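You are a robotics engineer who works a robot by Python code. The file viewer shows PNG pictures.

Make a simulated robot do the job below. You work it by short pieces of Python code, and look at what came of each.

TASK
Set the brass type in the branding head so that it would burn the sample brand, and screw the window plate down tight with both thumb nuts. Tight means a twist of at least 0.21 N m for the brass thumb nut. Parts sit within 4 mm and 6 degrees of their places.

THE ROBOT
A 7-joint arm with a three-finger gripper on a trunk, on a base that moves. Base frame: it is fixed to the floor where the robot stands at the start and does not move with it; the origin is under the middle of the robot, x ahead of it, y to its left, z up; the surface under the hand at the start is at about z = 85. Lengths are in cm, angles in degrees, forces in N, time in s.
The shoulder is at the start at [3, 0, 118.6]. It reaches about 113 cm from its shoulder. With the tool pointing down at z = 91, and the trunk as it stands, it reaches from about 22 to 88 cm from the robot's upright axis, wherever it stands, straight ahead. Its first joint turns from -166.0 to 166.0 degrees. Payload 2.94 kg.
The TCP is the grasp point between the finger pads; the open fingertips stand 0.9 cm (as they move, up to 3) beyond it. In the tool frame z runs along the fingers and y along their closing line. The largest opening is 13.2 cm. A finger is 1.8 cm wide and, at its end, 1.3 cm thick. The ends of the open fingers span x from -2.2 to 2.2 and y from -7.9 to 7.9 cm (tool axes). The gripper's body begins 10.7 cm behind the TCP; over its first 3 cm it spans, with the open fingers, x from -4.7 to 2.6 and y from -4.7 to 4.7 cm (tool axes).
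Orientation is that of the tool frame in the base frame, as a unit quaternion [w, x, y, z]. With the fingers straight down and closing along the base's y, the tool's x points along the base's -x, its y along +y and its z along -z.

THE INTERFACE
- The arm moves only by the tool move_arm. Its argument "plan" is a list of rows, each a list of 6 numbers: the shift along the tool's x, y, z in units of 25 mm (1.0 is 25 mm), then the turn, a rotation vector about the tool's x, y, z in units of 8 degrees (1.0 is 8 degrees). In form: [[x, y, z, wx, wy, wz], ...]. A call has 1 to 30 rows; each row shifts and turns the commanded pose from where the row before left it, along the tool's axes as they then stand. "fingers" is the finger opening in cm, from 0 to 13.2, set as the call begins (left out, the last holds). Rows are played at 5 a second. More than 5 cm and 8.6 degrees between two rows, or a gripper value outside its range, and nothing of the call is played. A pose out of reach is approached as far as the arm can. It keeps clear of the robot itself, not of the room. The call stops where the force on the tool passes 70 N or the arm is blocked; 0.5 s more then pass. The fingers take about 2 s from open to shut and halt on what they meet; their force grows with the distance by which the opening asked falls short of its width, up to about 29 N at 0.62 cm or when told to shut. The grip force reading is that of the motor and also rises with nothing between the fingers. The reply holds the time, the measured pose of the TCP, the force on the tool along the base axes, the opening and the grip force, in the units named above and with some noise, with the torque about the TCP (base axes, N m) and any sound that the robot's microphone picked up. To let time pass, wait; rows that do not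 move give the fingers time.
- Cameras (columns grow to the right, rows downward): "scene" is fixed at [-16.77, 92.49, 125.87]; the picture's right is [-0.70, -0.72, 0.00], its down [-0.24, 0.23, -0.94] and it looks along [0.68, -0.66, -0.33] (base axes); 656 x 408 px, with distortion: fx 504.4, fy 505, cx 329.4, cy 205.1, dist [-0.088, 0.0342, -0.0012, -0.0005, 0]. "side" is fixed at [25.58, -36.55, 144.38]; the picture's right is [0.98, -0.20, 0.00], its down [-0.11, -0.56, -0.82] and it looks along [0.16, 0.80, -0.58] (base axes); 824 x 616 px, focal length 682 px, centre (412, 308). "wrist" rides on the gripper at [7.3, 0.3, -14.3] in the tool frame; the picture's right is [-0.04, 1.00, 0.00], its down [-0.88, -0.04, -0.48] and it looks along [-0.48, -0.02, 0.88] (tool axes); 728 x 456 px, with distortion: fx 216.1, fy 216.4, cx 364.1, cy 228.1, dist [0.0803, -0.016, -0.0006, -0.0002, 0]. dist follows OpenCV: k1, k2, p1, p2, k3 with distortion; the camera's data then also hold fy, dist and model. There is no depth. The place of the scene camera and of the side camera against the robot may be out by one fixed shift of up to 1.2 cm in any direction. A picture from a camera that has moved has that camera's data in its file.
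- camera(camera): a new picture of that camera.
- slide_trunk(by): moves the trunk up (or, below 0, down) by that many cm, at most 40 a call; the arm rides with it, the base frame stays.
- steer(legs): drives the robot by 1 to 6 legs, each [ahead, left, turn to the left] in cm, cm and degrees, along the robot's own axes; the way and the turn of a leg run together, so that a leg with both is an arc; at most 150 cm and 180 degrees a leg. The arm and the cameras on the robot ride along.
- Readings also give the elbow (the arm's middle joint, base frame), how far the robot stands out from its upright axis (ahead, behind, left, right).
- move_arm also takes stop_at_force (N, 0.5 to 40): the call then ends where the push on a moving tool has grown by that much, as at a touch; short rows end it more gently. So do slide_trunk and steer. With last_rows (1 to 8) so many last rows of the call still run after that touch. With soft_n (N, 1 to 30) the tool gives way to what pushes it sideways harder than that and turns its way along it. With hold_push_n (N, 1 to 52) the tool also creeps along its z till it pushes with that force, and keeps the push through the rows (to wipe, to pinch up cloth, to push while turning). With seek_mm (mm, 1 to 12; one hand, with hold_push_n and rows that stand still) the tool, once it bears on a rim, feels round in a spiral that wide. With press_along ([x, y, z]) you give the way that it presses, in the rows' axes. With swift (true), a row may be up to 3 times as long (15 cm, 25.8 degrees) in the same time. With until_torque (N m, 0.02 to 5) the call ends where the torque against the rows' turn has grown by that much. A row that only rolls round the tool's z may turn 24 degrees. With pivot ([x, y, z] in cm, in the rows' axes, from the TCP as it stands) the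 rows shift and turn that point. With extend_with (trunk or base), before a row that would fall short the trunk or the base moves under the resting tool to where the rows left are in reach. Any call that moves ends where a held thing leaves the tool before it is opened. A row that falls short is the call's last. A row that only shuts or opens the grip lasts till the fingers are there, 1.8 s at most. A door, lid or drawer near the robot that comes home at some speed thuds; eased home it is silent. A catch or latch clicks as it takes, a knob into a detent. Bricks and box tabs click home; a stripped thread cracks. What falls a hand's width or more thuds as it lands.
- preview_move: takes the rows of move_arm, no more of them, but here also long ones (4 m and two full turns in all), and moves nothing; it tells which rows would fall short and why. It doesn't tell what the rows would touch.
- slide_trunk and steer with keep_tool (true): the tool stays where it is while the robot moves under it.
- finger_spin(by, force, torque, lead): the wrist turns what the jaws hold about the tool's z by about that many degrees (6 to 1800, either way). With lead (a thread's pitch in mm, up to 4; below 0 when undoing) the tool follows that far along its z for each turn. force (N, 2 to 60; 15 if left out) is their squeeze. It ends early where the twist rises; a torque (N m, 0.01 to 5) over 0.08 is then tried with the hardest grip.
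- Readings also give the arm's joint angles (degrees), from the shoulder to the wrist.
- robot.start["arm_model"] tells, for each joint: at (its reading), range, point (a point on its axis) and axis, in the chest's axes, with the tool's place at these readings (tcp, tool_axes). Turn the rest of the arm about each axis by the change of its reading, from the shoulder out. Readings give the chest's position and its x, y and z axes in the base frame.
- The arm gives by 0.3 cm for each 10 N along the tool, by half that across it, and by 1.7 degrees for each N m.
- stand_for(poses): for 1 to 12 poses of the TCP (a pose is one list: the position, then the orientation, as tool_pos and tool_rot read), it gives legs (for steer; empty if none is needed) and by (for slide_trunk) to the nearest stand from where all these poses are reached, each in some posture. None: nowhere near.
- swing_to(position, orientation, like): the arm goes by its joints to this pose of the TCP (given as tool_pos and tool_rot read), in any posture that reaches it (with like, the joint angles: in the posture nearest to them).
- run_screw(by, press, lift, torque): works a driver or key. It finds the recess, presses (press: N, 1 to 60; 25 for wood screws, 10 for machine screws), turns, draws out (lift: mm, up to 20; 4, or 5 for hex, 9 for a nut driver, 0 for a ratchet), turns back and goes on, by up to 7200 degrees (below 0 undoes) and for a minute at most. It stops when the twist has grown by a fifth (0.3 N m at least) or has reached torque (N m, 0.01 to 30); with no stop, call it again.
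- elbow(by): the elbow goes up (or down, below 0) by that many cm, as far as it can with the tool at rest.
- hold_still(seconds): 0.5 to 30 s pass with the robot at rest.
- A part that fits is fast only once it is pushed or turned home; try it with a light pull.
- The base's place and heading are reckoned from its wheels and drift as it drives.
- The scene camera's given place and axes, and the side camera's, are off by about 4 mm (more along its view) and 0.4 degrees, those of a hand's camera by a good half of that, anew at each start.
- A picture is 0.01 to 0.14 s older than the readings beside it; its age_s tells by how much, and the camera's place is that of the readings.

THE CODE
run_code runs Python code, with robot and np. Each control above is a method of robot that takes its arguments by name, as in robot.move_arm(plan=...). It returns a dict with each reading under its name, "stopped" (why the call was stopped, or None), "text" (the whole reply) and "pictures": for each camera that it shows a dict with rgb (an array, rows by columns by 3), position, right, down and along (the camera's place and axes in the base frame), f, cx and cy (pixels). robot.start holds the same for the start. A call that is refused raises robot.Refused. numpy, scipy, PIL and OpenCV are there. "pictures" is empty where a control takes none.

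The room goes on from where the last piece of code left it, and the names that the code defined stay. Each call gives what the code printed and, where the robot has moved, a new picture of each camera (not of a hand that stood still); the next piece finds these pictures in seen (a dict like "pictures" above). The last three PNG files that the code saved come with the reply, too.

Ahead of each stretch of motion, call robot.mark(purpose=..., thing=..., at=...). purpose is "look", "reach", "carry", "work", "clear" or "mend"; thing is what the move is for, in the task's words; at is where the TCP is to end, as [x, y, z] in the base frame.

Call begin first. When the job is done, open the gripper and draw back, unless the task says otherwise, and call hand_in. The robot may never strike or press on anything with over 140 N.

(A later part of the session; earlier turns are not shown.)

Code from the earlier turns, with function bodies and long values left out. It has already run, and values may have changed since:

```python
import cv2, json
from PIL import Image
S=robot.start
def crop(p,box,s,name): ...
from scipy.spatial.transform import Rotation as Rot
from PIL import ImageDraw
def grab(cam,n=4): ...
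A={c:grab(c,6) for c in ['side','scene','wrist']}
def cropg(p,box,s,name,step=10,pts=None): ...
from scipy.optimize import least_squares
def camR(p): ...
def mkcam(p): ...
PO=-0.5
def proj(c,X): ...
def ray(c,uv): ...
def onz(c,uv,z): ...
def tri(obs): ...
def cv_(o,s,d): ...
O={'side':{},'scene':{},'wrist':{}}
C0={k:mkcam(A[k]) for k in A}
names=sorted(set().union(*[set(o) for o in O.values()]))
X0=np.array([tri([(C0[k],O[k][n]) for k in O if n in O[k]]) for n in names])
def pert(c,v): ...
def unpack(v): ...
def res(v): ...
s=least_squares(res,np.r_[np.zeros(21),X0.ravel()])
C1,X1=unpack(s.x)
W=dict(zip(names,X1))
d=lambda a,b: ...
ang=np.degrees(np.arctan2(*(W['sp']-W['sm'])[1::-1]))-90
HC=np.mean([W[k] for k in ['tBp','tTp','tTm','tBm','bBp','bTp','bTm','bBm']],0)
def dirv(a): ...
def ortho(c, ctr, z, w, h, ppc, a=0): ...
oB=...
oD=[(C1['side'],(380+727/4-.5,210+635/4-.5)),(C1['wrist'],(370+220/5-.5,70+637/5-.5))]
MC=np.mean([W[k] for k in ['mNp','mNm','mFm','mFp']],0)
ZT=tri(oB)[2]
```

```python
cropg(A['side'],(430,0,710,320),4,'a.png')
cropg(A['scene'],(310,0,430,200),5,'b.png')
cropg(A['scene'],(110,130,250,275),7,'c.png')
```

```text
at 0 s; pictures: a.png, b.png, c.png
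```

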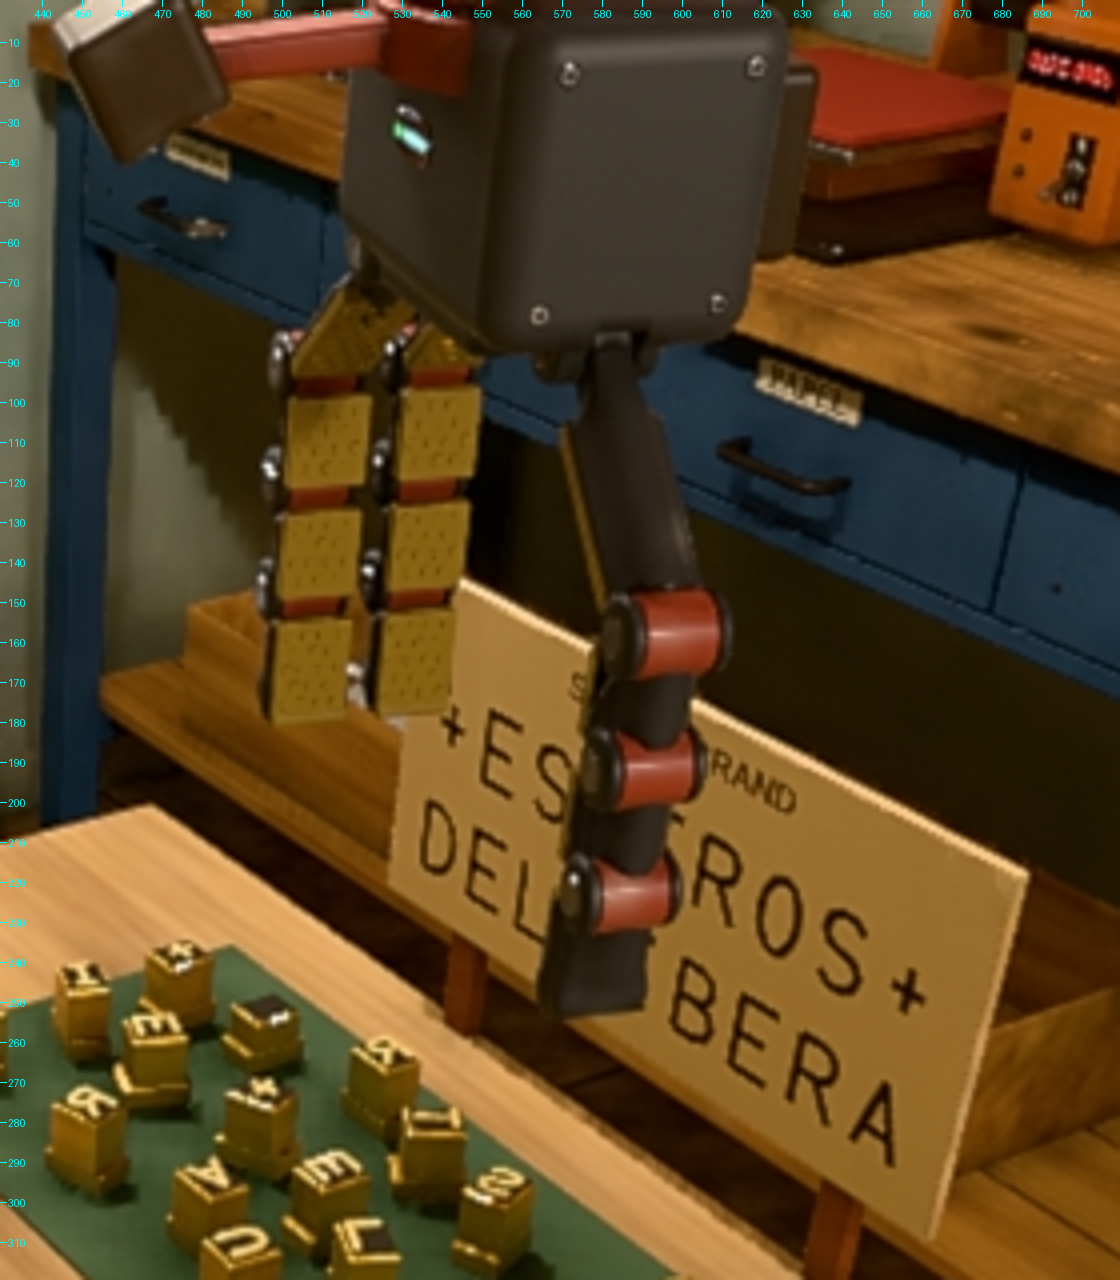

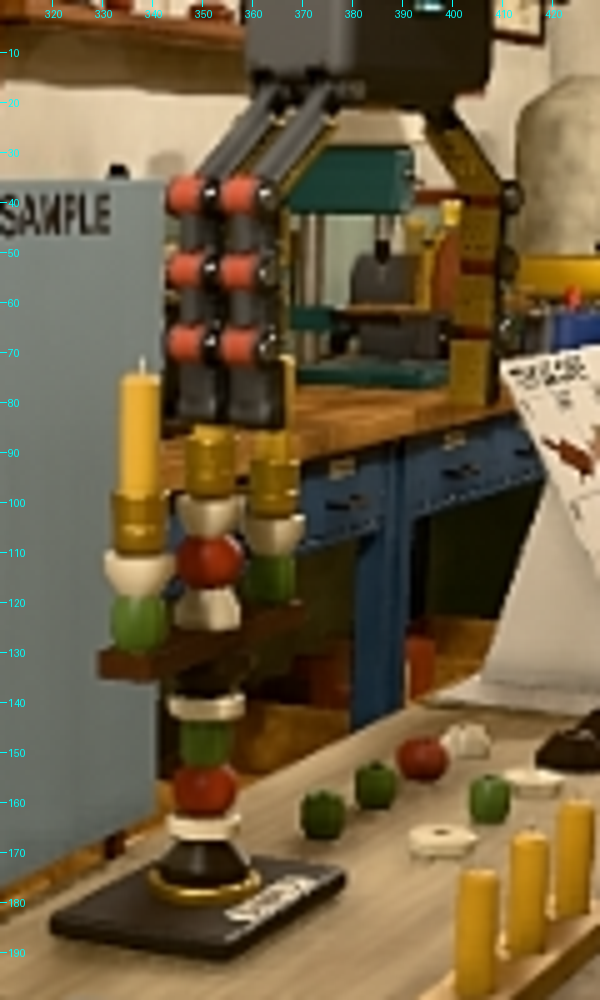

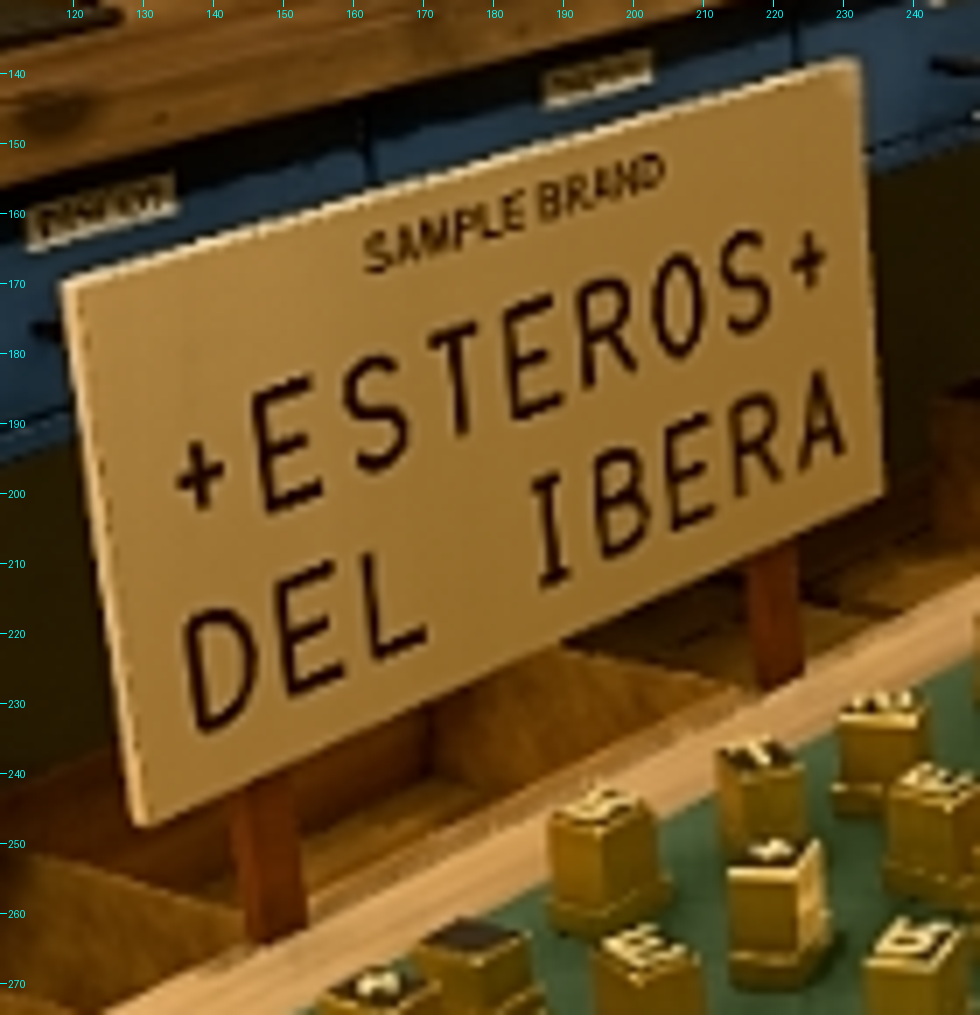

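```python
sg=[tri([(C1['side'],(430+a[0]/4-.5,a[1]/4-.5)),(C1['scene'],(110+b[0]/7-.5,130+b[1]/7-.5))]) for a,b in [((1028,873),(858,60)),((388,885),(146,827)),((935,1238),(886,493))]]
for q in sg: print(q,(q-MC)@dirv(ang-90),(q-MC)@dirv(ang))
# name: ortho px, direction of the glyph's "up" (deg, ccw from picture up)
raw={'+a':(192,235,2),'sp':(400,218,0),'Ra':(578,135,90),'T':(757,185,-35),'Sa':(925,212,-60),'O':(1222,168,-8),'Ea':(1412,218,0),'I':(180,397,72),'Eb':(357,378,-22),'+b':(577,348,115),'Ec':(780,380,0),'L':(930,440,-32),'P':(1175,332,105),'Sb':(1365,428,90),'B':(168,572,78),'Rb':(483,572,115),'A':(715,530,-90),'U':(863,582,180),'F':(1015,582,-12),'Ed':(1215,583,0),'D':(1403,565,90)}
SO={}
for k,(X,Y,t) in raw.items():
    p=MC+(X-792)/36*dirv(ang-90)-(Y-360)/36*dirv(ang); p[2]=ZT
    if k=='sp':
        q=MC+(372-792)/36*dirv(ang-90)-(202-360)/36*dirv(ang); q[2]=ZT
        p=tri([(C1['side'],proj(C1['side'],p)[0]),(C1['wrist'],proj(C1['wrist'],q)[0])]); print('space',p)
    SO[k]=dict(p=p,a=ang+t)
ZM=84.71
def boxedges(c,a,w,d,z0,z1):
    r=dirv(a-90);u=dirv(a); cs=[np.array([c[0],c[1],0])+sx*w/2*r+sy*d/2*u for sx,sy in[(-1,-1),(1,-1),(1,1),(-1,1)]]
    E=[]
    for i in range(4):
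        p,q=cs[i],cs[(i+1)%4]
        E+=[(p+[0,0,z0],q+[0,0,z0]),(p+[0,0,z1],q+[0,0,z1]),(p+[0,0,z0],p+[0,0,z1])]
    return E
def overlay(c,box,s,E,name,col=(0,255,255),gain=1):
    x0,y0,x1,y1=box
    rgb=c['rgb'] if gain==1 else (255*(c['rgb']/255.)**(1/gain)).astype(np.uint8)
    im=Image.fromarray(rgb).crop(box); im=im.resize((int(im.width*s),int(im.height*s)),Image.BICUBIC); d=ImageDraw.Draw(im)
    for p,q in E:
        uv=proj(c,np.linspace(p,q,6)); d.line([tuple(x) for x in (uv-[x0,y0]+.5)*s],fill=col)
    im.save(name)
E=[]
for k,v in SO.items():
    E+=boxedges(v['p'],v['a'],1.8,2.1,ZM+.8,v['p'][2]-.1)+boxedges(v['p'],v['a'],1.8,2.7,ZM,ZM+.8)
overlay(C1['side'],(405,225,645,405),6,E,'a.png')
overlay(C1['scene'],(145,195,330,315),8,E,'b.png')
overlay(C1['wrist'],(395,110,630,250),6,E,'c.png')
```

```text
[ 74.73  31.23 103.77] 15.349401612744774 13.229683589233842
[65.1  60.13 89.59] -15.11323319785024 13.019068195563129
[74.69 31.16 89.7 ] 15.398718135157946 13.17183012550982
space [58.48 55.33 86.91]
at 0 s; pictures: a.png, b.png, c.png
```

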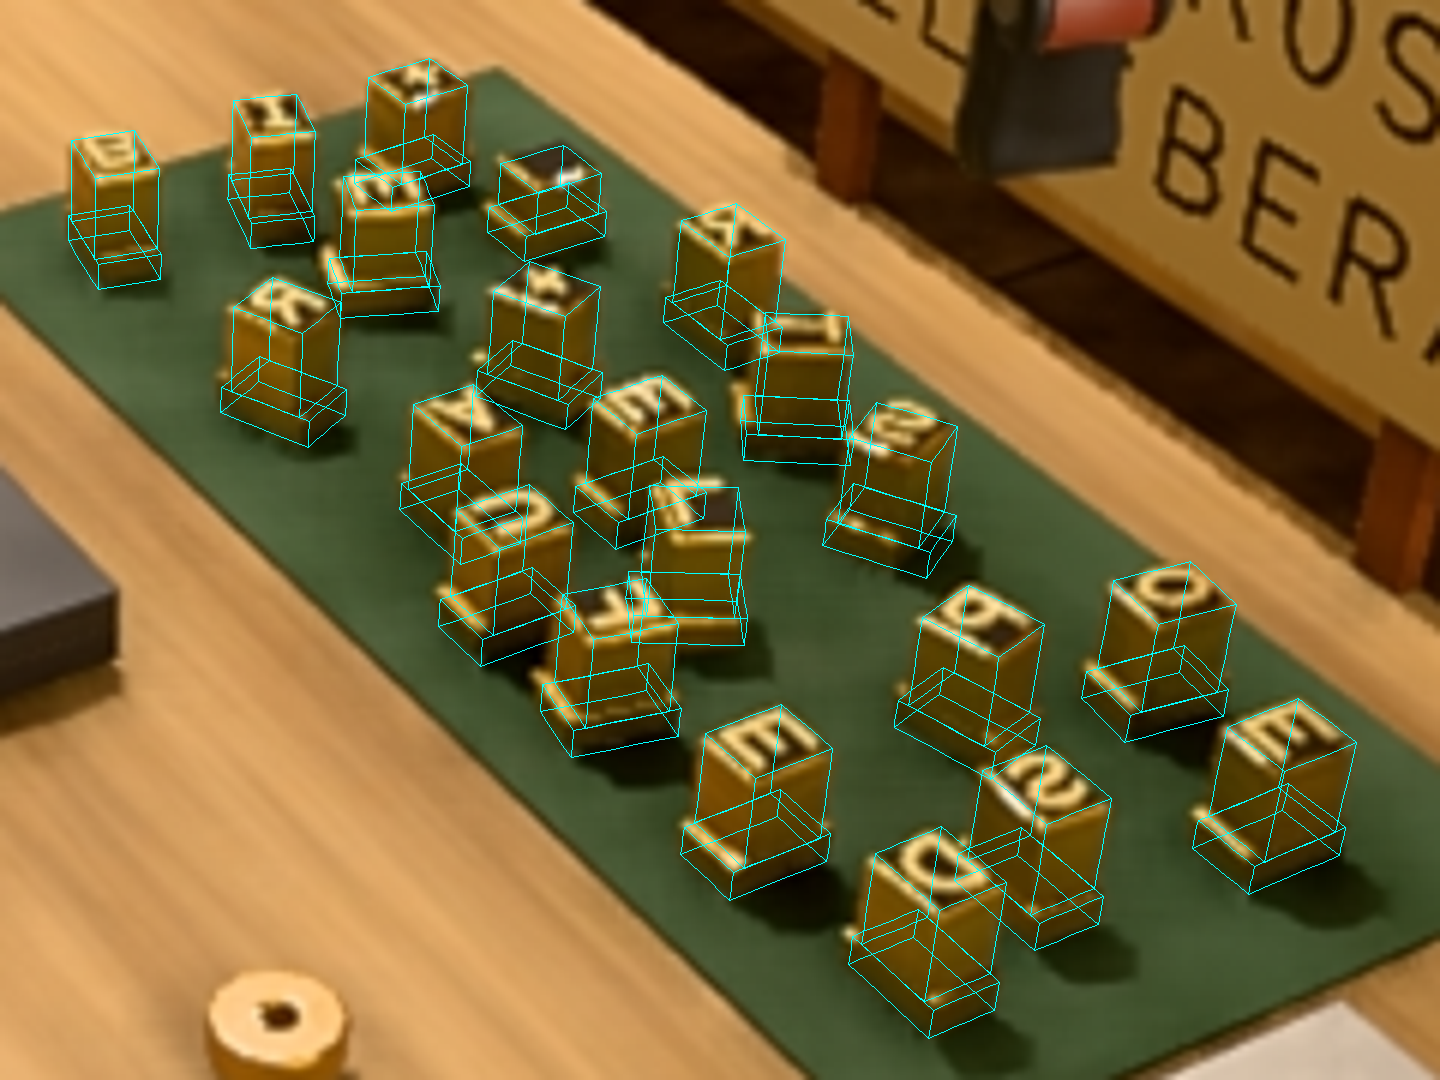

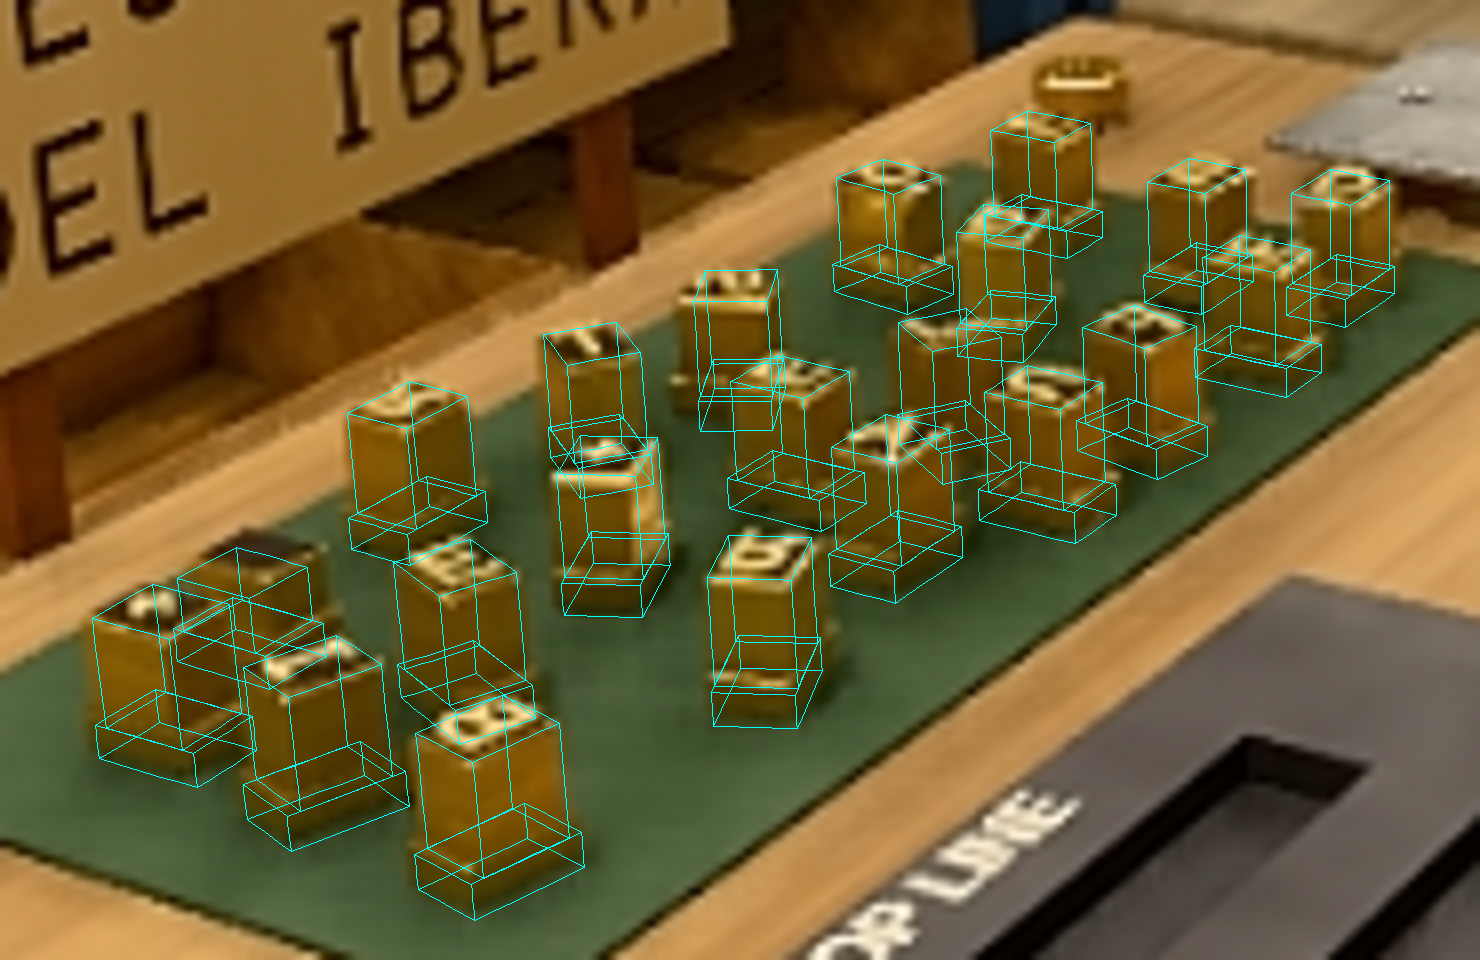

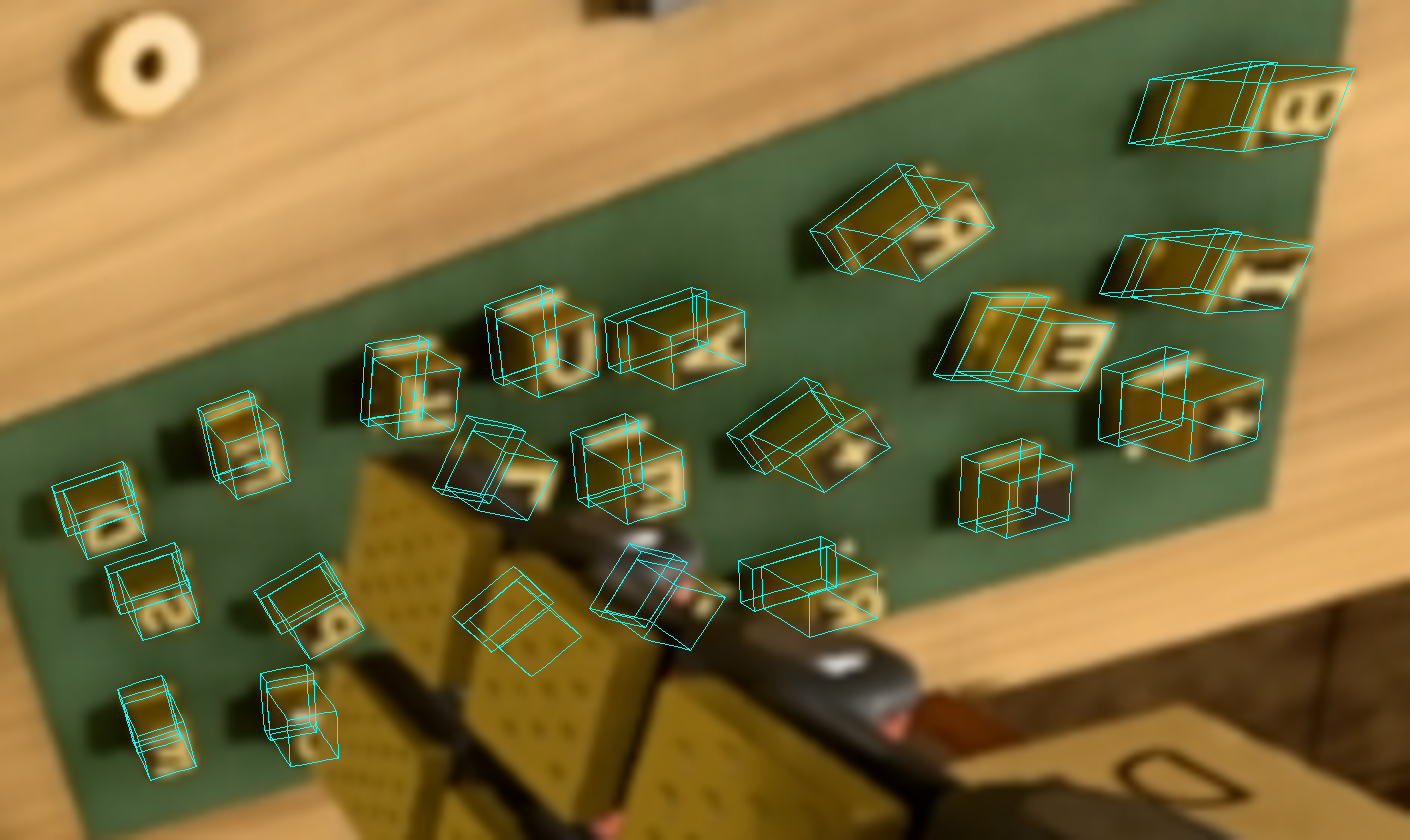

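```python
import time
from scipy.ndimage import map_coordinates, gaussian_filter1d
ups={'Sa':28,'L':-122,'Ea':180,'Eb':158,'Ec':180,'Ed':180,'B':-102}
for k,t in ups.items(): SO[k]['a']=ang+t
for k in SO: SO[k]['h']=3.3; SO[k]['z0']=ZM
SO['sp']['h']=2.4; SO['sp']['p']=np.array([58.6,55.1,87.1])
DIM=dict(w=1.8,d=2.1,fd=2.75,fh=0.8)
def boxes(s,D=None):
    D=D or DIM
    return [(D['w'],D['d'],s['z0']+D['fh'],s['z0']+s['h']+D.get('dh',0)),(D['w'],D['fd'],s['z0'],s['z0']+D['fh'])]
def loc2w(s,L):
    return np.array([s['p'][0],s['p'][1],0])+L[:,:1]*dirv(s['a']-90)+L[:,1:2]*dirv(s['a'])+L[:,2:3]*np.array([0,0,1.])
def hit(s,C,d,shrink=0):
    # ray-box entry distances for rays d from C (inf if missed)
    B=np.array([dirv(s['a']-90),dirv(s['a']),[0,0,1]]); o=B@(C-[s['p'][0],s['p'][1],0]); dd=d@B.T; out=np.full(len(d),np.inf)
    for w,dp,z0,z1 in boxes(s):
        lo=np.array([-w/2,-dp/2,z0])+shrink; hi=np.array([w/2,dp/2,z1])-shrink
        with np.errstate(divide='ignore',invalid='ignore'): t0=(lo-o)/dd; t1=(hi-o)/dd
        tn=np.minimum(t0,t1).max(1); tf=np.maximum(t0,t1).min(1); out=np.minimum(out,np.where((tn<tf)&(tf>0),tn,np.inf))
    return out
def edge_params(n=7):
    # (box index, unit coords, edge axis)
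    out=[];ts=np.linspace(-.75,.75,n)
    for b in (0,1):
        for ax in range(3):
            o=[i for i in range(3) if i!=ax]
            for s1 in(-1,1):
                for s2 in(-1,1):
                    for t in (ts if not(b==1 and ax==2) else [-.3,.3]):
                        u=np.zeros(3);u[ax]=t;u[o[0]]=s1;u[o[1]]=s2; out.append((b,*u,ax))
    return np.array(out)
EP=edge_params()
def ep_pts(s,EPs,D=None,dt=0):
    bx=np.array(boxes(s,D))[EPs[:,0].astype(int)]; u=EPs[:,1:4].copy(); u[np.arange(len(u)),EPs[:,4].astype(int)]+=dt
    return loc2w(s,np.c_[u[:,0]*bx[:,0]/2,u[:,1]*bx[:,1]/2,(bx[:,2]+bx[:,3])/2+u[:,2]*(bx[:,3]-bx[:,2])/2])
def schan(c):
    if 's' not in c:
        f=c['rgb'].astype(float); m=(f[...,1]>f[...,0]+8)&(f[...,1]>f[...,2]+15)
        k=np.median(f[...,0][m]/f[...,1][m]); c['s']=f[...,0]-k*f[...,1]; c['green']=(f[...,1]-f[...,0])
    return c['s']
def measure(c,k,rng=3.0):
    s=SO[k]; X=ep_pts(s,EP); uv=proj(c,X); t=proj(c,ep_pts(s,EP,dt=.05))-uv; t/=np.linalg.norm(t,axis=1)[:,None]+1e-9; n=np.c_[t[:,1],-t[:,0]]
    ha=np.isfinite(hit(s,c['C'],ray(c,uv+.3*n))); hb=np.isfinite(hit(s,c['C'],ray(c,uv-.3*n)))
    ok=ha!=hb; n=np.where(ha[:,None],-n,n)
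    H,Wd=c['rgb'].shape[:2]; ok&=(uv[:,0]>8)&(uv[:,0]<Wd-8)&(uv[:,1]>8)&(uv[:,1]<H-8)
    for j,o in SO.items():
        if o.get('gone'): continue
        for off in ((-1.5,0,rng+1) if j!=k else (2,rng+1)):
            h=hit(o,c['C'],ray(c,uv+off*n))
            ok&=~(np.isfinite(h)&((h<np.linalg.norm(X-c['C'],axis=1))|(off>=0)))
    Sx=schan(c); ds=np.arange(-rng-2,rng+2.01,.25); out=[]
    for i in np.where(ok)[0]:
        q=uv[i]+ds[:,None]*n[i]; pr=np.mean([map_coordinates(Sx,(q+e*t[i])[:,::-1].T,order=3,prefilter=False) for e in(-.7,0,.7)],0)
        if abs(pr[-3:].mean())>10 or pr.max()<22: continue
        g=-np.gradient(gaussian_filter1d(pr,1.5)); g[:7]=0;g[-7:]=0
        pk=[j for j in range(8,len(g)-8) if g[j]>=g[j-1] and g[j]>g[j+1] and g[j]>.4*g.max()]
        if not pk: continue
        j=pk[-1]; dj=.5*(g[j-1]-g[j+1])/(g[j-1]-2*g[j]+g[j+1]); out.append((i,*(uv[i]+(ds[j]+.25*dj)*n[i]),*n[i]))
    return np.array(out).reshape(-1,5)
def fit_sort(k,cams,it=3,prior=(.5,.5,15),verbose=False):
    s=SO[k]; v0=np.r_[s['p'][:2],s['a']]
    for _ in range(it):
        ms=[measure(c,k) for c in cams]
        def f(v):
            q=dict(s,p=np.r_[v[:2],0],a=v[2]); r=[(v-v0)/prior*.3]
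            for c,m in zip(cams,ms):
                if len(m): r.append(((proj(c,ep_pts(q,EP[m[:,0].astype(int)]))-m[:,1:3])*m[:,3:5]).sum(1))
            return np.concatenate(r)
        o=least_squares(f,np.r_[s['p'][:2],s['a']],loss='soft_l1',f_scale=.4,x_scale=[.1,.1,3]); s['p']=np.r_[o.x[:2],s['z0']+s['h']]; s['a']=o.x[2]
    if verbose: print(k,s['p'],'t',round(s['a']-ang,1),'d',o.x-v0,[len(m) for m in ms],'res',o.fun[3:].mean().round(2),o.fun[3:].std().round(2))
    return ms
cams=[C1['side'],C1['scene'],C1['wrist']]
MS={k:fit_sort(k,cams,verbose=True) for k in SO}
def fitdims(MS,cams):
    ks=[k for k in MS if k!='sp']
    def f(v):
        D=dict(w=v[0],d=v[1],fd=v[2],fh=v[3],dh=v[4]); r=[]
        for i,k in enumerate(ks):
            q=dict(SO[k]); u=v[5+len(cams)+3*i:][:3]; q['p']=q['p']+[u[0],u[1],0]; q['a']=q['a']+u[2]; r.append(u/[.5,.5,15]*.3)
            for j,(c,m) in enumerate(zip(cams,MS[k])):
                if len(m): r.append(((proj(c,ep_pts(q,EP[m[:,0].astype(int)],D))-m[:,1:3])*m[:,3:5]).sum(1)+v[5+j])
        r.append(v[5:5+len(cams)]*10)
        return np.concatenate(r)
    o=least_squares(f,np.r_[DIM['w'],DIM['d'],DIM['fd'],DIM['fh'],0,np.zeros(len(cams)+3*len(ks))],loss='soft_l1',f_scale=.4); print(o.x[:5+len(cams)],o.fun.std())
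fitdims(MS,cams)
```

```text
+a [55.72 58.79 88.01] t 16.5 d [ 0.18  0.14 14.54] [15, 20, 35] res 0.15 1.14
sp [58.35 55.02 87.11] t 7.8 d [-0.25 -0.08  7.81] [24, 10, 44] res -0.08 1.09
Ra [61.45 49.41 88.01] t 87.1 d [-0.06  0.1  -2.9 ] [17, 16, 20] res 0.1 1.32
T [61.68 44.35 88.01] t -31.0 d [-0.04  0.19  4.  ] [18, 7, 7] res -0.11 0.9
Sa [62.56 39.92 88.01] t 17.3 d [  0.11   0.43 -10.74] [33, 11, 0] res 0.32 0.78
O [66.26 32.3  88.01] t 0.9 d [0.1  0.28 8.88] [31, 9, 20] res 0.16 1.04
Ea [66.56 26.74 88.01] t 177.7 d [ 0.08  0.16 -2.27] [40, 9, 65] res -0.01 0.53
I [51.25 57.6  88.01] t 72.5 d [0.09 0.02 0.45] [17, 23, 34] res 0.47 0.84
Eb [53.09 53.2  88.01] t 165.2 d [-0.1   0.13  7.21] [23, 19, 42] res 0.03 0.69
+b [55.81 47.68 88.01] t 109.0 d [-0.06  0.17 -6.01] [26, 31, 39] res 0.21 0.97
Ec [56.81 41.99 88.01] t 175.0 d [ 0.04  0.12 -5.02] [26, 15, 26] res -0.01 0.7
L [56.59 37.52 88.01] t -109.0 d [ 0.11  0.12 12.95] [29, 2, 13] res 0.14 0.44
P [61.49 31.98 88.01] t 96.0 d [ 0.06  0.13 -8.97] [40, 6, 22] res -0.13 0.6
Sb [60.48 26.06 88.01] t 86.3 d [-0.05  0.05 -3.72] [30, 7, 40] res -0.09 0.59
B [46.5  56.44 88.01] t -102.2 d [ 0.07  0.05 -0.2 ] [27, 31, 33] res 0.5 0.86
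Rb [49.07 48.13 88.01] t 106.5 d [-0.08  0.06 -8.5 ] [44, 36, 47] res 0.22 0.84
A [52.29 42.31 88.01] t -87.5 d [0.05 0.   2.48] [28, 14, 38] res 0.39 0.94
U [52.24 38.05 88.01] t 166.8 d [  0.09   0.1  -13.21] [21, 20, 33] res 0.3 1.18
F [53.52 34.1  88.01] t -9.7 d [0.07 0.17 2.27] [29, 21, 32] res 0.11 0.95
Ed [55.17 28.69 88.01] t 181.1 d [0.02 0.05 1.13] [47, 15, 45] res 0.22 0.71
D [57.24 23.9  88.01] t 95.0 d [0.01 0.07 5.03] [36, 10, 52] res -0.2 0.69
[ 2.09  2.62  3.    1.39  0.14 -1.55 -1.48 -1.29] 0.8969474313785807
at 0 s; pictures: none, as the robot has not moved
```

```python
def Rdown(psi): return np.array([dirv(psi+90),dirv(psi),[0,0,-1.]]).T
def q2R(q): return Rot.from_quat([q[1],q[2],q[3],q[0]]).as_matrix()
def R2q(R): q=Rot.from_matrix(R).as_quat(); return [q[3],q[0],q[1],q[2]]
def psi_of(R): return np.degrees(np.arctan2(R[1,1],R[0,1]))
ST=dict(p=np.array(S['tool_pos']),psi=90.,R=Rdown(90),r=S)   # commanded pose
LOG=[]
def rows_for(poses):
    p,R=ST['p'],ST['R']; rows=[]
    for q,Q in poses:
        rows.append([float(x) for x in np.r_[R.T@(q-p)/2.5,np.degrees(Rot.from_matrix(R.T@Q).as_rotvec())/8]]); p,R=q,Q
    return rows
def brief(r):
    R=q2R(r['tool_rot']); 
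    print('t',r['time_s'],'pos',np.array(r['tool_pos']),'err',np.array(r['tool_pos'])-ST['p'],'rot err',np.degrees(Rot.from_matrix(R@ST['R'].T).as_rotvec()),'F',r['contact_force'],'T',r['ft_torque'],'w',r['gripper_width'],r['gripper_force'],'J7',r['joint angles'][6],'stop',r['stopped'])
def play(P,**kw):
    # P: rows of x,y,z,psi
    P=np.array(P,float); poses=[(q[:3],Rdown(q[3])) for q in P]
    r=robot.move_arm(plan=rows_for(poses),**kw)
    ST.update(p=P[-1,:3].copy(),psi=P[-1,3],R=Rdown(P[-1,3]),r=r)
    brief(r); LOG.append((P,kw,r))
    if r['stopped']:
        R=q2R(r['tool_rot']); ps=psi_of(R); ps+=360*round((P[-1,3]-ps)/360); ST.update(p=np.array(r['tool_pos']),R=R,psi=ps); print(r['text'])
    return r
def trap(n,ramp=2):
    v=np.minimum(np.minimum((np.arange(n)+.5)/ramp,(n-np.arange(n)-.5)/ramp),1); v=np.sin(v*np.pi/2)**1.5; return np.cumsum(v)/v.sum()
def line(p,psi=None,n=None,vmax=3.8,wmax=8.3,ramp=2):
    a=np.r_[ST['p'],ST['psi']]; b=np.r_[p,ST['psi'] if psi is None else psi]
    if n is None:
        n=2
        while np.diff(np.r_[0,trap(n,ramp)]).max()*max(np.linalg.norm((b-a)[:3])/vmax,abs(b[3]-a[3])/wmax)>1: n+=1
    return a+trap(n,ramp)[:,None]*(b-a)
tgt=np.r_[SO['D']['p'][:2],96.]
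P=line(tgt,SO['D']['a'],n=11)
print(robot.preview_move(plan=rows_for([(q[:3],Rdown(q[3])) for q in P]))['text'])
robot.mark(purpose='reach',thing='brass type D',at=[float(tgt[0]),float(tgt[1]),89.5])
r=play(P,fingers=3.4)
print(r['text']); print(r['pictures'].keys())
```

```text
every row is in reach
t 2.7 pos [57.16 23.93 96.09] err [-0.08  0.03  0.09] rot err [-0.02  0.11  0.01] F [-0.3, -0.5, -0.2] T [0.0, -0.01, 0.01] w 3.4 0.1 J7 0.5 stop None
time_s: 2.7
tool_pos: [57.16, 23.93, 96.09]
tool_rot: [-0.001, -0.2, 0.98, 0.0]
contact_force: [-0.3, -0.5, -0.2]
ft_torque: [0.0, -0.01, 0.01]
gripper_width: 3.4
gripper_force: 0.1
joint angles: [-23.7, 24.2, 21.7, 92.6, 0.2, 41.1, 0.5]
elbow: [28.63, 11.22, 151.53]
joints allow a turn about the tool's z of: [170.0, -170.0]
trunk travel left (down, up): [-25.0, 29.0]
robot x, y, heading: [0.19, -0.38, -0.1]
stands out: [63.6, 27.0, 31.7, 27.0]
chest position: [0.59, 0.43, 118.53]
chest axes: [[1.0, 0.0, -0.0047], [0.0, 1.0, -0.0028], [0.0047, 0.0028, 1.0]]
dict_keys([])
at 3 s; pictures: scene, wrist, side
```

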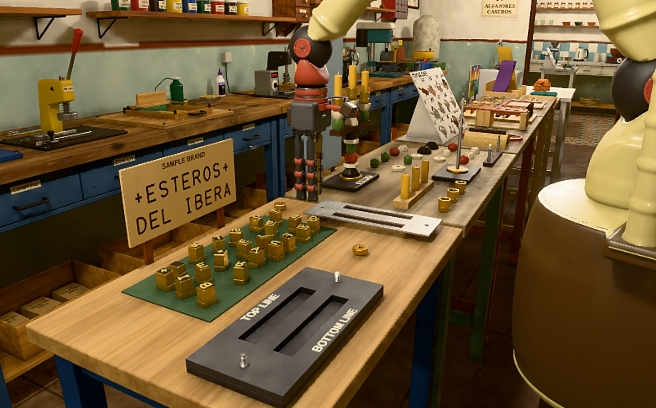

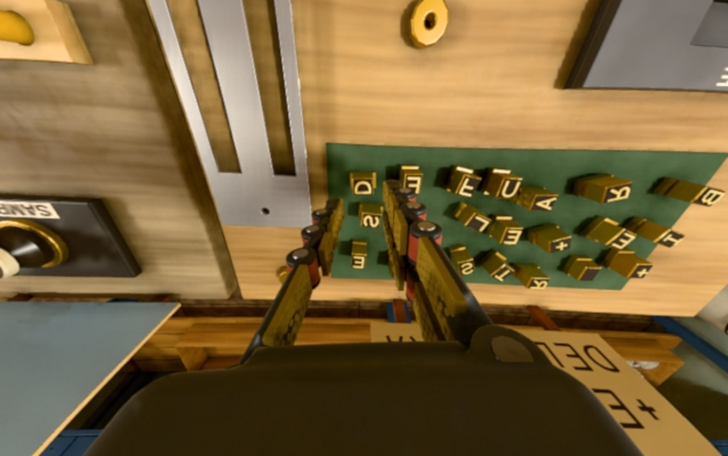

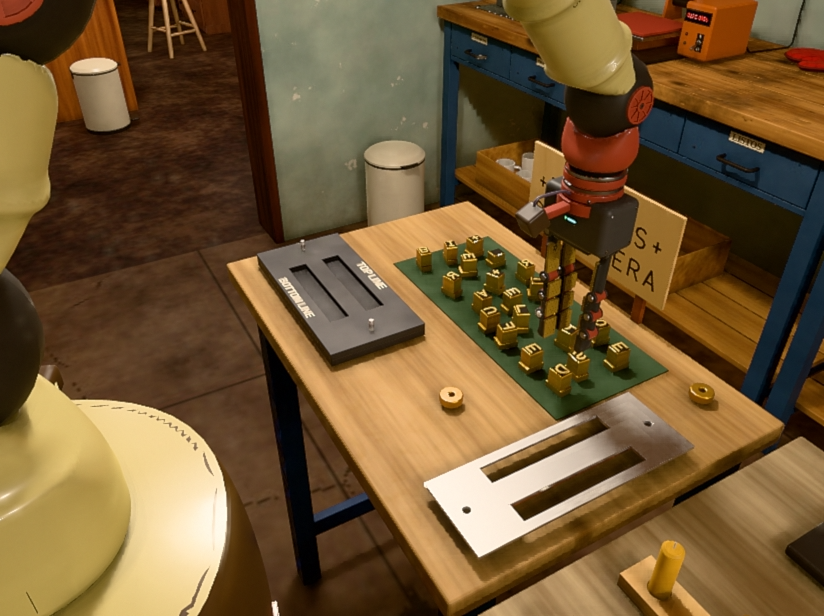

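```python
B={c:grab(c,5) for c in ['side','scene','wrist']}
print(B['wrist']['position'],camR(B['wrist']))
def toolRel(p,r):
    R=q2R(r['tool_rot']); return R.T@(p['position']-np.array(r['tool_pos'])), camR(p)@R
np.set_printoptions(precision=3)
print(toolRel(A['wrist'],S)); print(toolRel(B['wrist'],r))
def fingers(p,R,w,tip=2.5,L=2.5):
    E=[]
    for x0,x1,y0,y1 in [(-2.2,-.4,w/2,w/2+1.3),(.4,2.2,w/2,w/2+1.3),(-.9,.9,-w/2-1.3,-w/2)]:
        cs=[(x0,y0),(x1,y0),(x1,y1),(x0,y1)]
        for i in range(4):
            a,b=cs[i],cs[(i+1)%4]
            E+=[(p+R@[*a,tip],p+R@[*b,tip]),(p+R@[*a,tip],p+R@[*a,tip-L])]
    return E
def fixed(k,p): c=dict(C1[k]); c.pop('s',None); c['rgb']=p['rgb']; return c
E=fingers(np.array(r['tool_pos']),q2R(r['tool_rot']),3.4)
overlay(fixed('side',B['side']),(510,220,640,400),6,E,'a.png',gain=1.4)
overlay(fixed('scene',B['scene']),(270,110,350,240),8,E,'b.png',gain=1.4)
overlay(mkcam(B['wrist']),(280,130,460,300),7,E,'c.png',gain=1.4)
```

```text
[ 50.36  21.36 110.54] [[-0.35  0.94  0.  ]
 [ 0.82  0.31  0.48]
 [ 0.44  0.17 -0.88]]
(array([  7.419,   0.291, -14.316]), array([[-0.043,  0.999, -0.   ],
       [-0.879, -0.038, -0.476],
       [-0.475, -0.02 ,  0.88 ]]))
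(array([  7.292,   0.306, -14.436]), array([[-0.044,  0.999, -0.004],
       [-0.878, -0.04 , -0.477],
       [-0.477, -0.018,  0.879]]))
at 3 s; pictures: a.png, b.png, c.png
```

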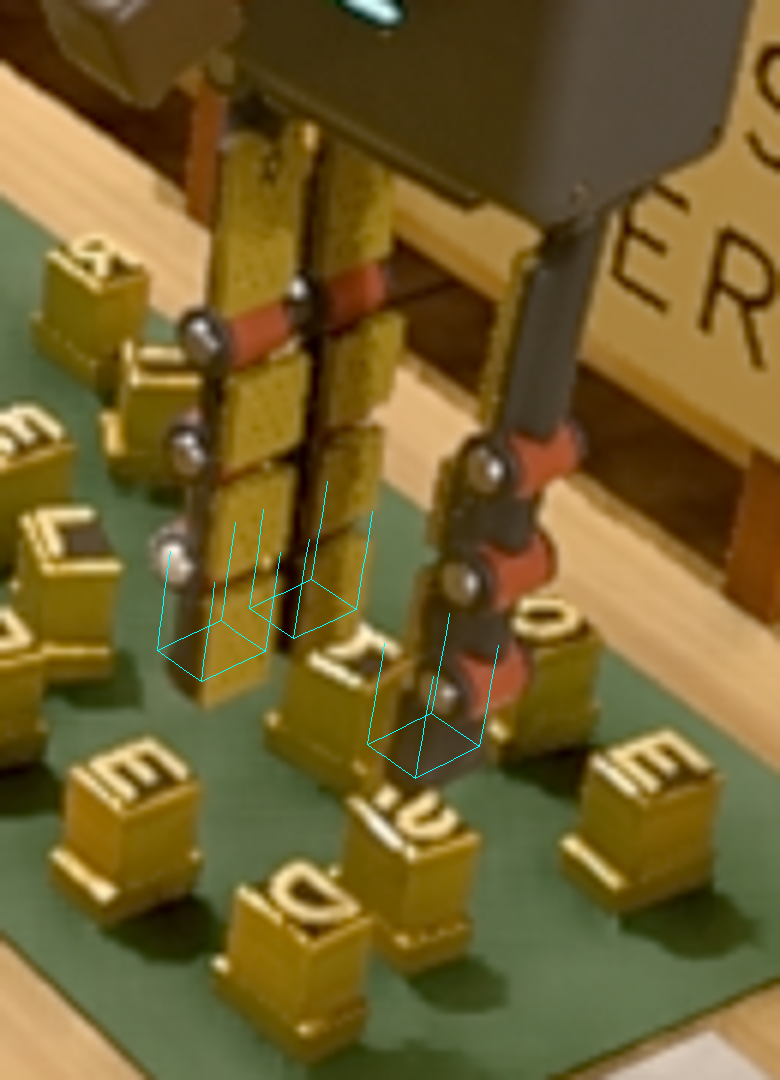

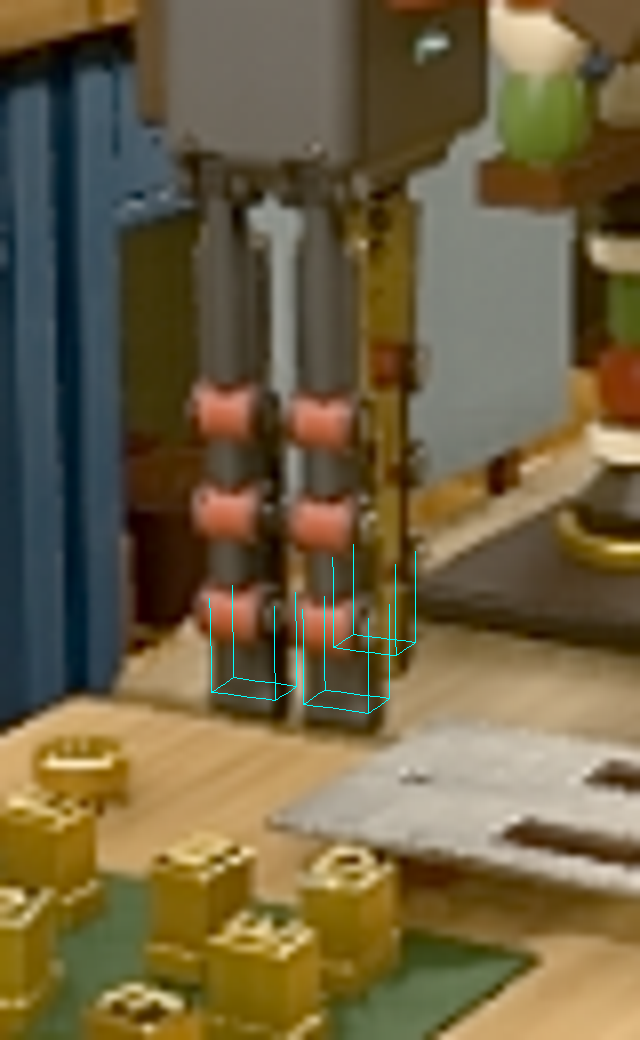

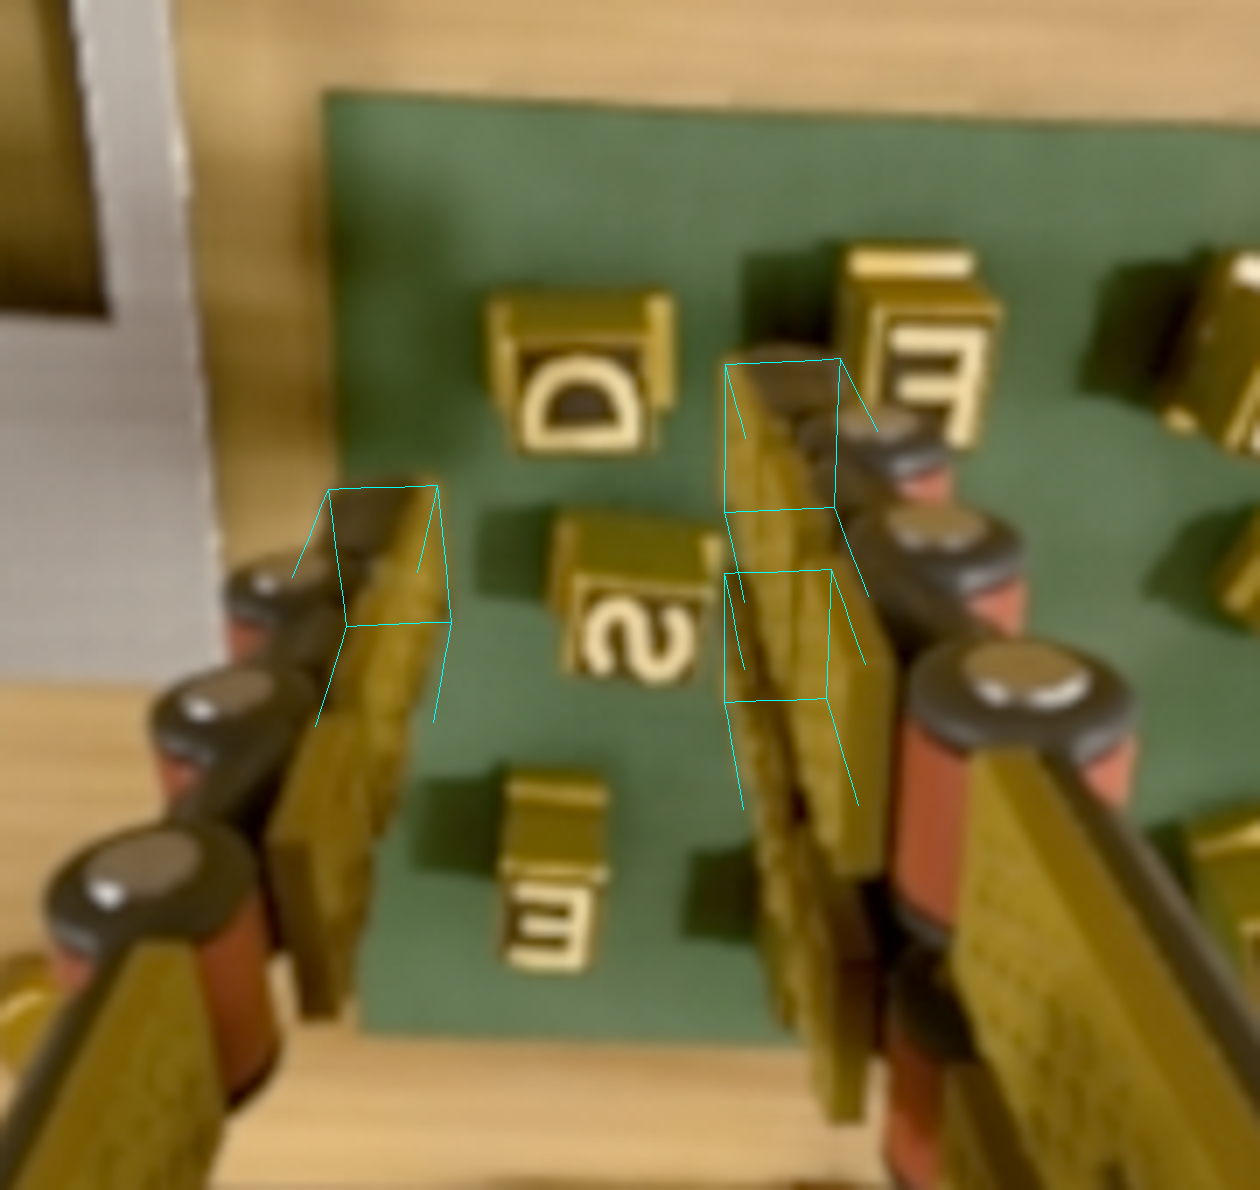

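```python
cw=mkcam(B['wrist'])
def orthoim(c,ctr,z,w,h,ppc,a,E=None,gain=1):
    o=ortho(c,ctr,z,w,h,ppc,a)
    if gain!=1: o=(255*(o/255.)**(1/gain)).astype(np.uint8)
    im=Image.fromarray(o); d=ImageDraw.Draw(im)
    for p,q in (E or []):
        pq=np.array([p,q]); dd=pq-c['C']; pq=c['C']+dd*((z-c['C'][2])/dd[:,2])[:,None]; pq=pq-np.r_[ctr[0],ctr[1],z]
        d.line([(float((x@dirv(a-90)+w/2)*ppc),float((h/2-x@dirv(a))*ppc)) for x in pq],fill=(0,255,255))
    return im
def toprect(s,z=None,w=1.8,d=2.1):
    z=z or s['z0']+s['h']; return [e for e in boxedges(s['p'],s['a'],w,d,z,z)][0::3]
E=sum([toprect(s) for s in SO.values()],[])
orthoim(cw,MC+dirv(ang)*0,88.1,40,18,40,ang,E).save('a.png')
E=boxedges(SO['D']['p'],SO['D']['a'],1.8,2.1,ZM+.8,ZM+3.3)+boxedges(SO['D']['p'],SO['D']['a'],1.8,2.75,ZM,ZM+.8)
for k in ['Sb','Ea','Ed']: E+=boxedges(SO[k]['p'],SO[k]['a'],1.8,2.1,ZM+.8,ZM+3.3)+boxedges(SO[k]['p'],SO[k]['a'],1.8,2.75,ZM,ZM+.8)
overlay(cw,(335,155,435,275),10,E,'b.png')
cropg(B['wrist'],(430,150,728,300),5,'c.png')
```

```text
at 3 s; pictures: a.png, b.png, c.png
```

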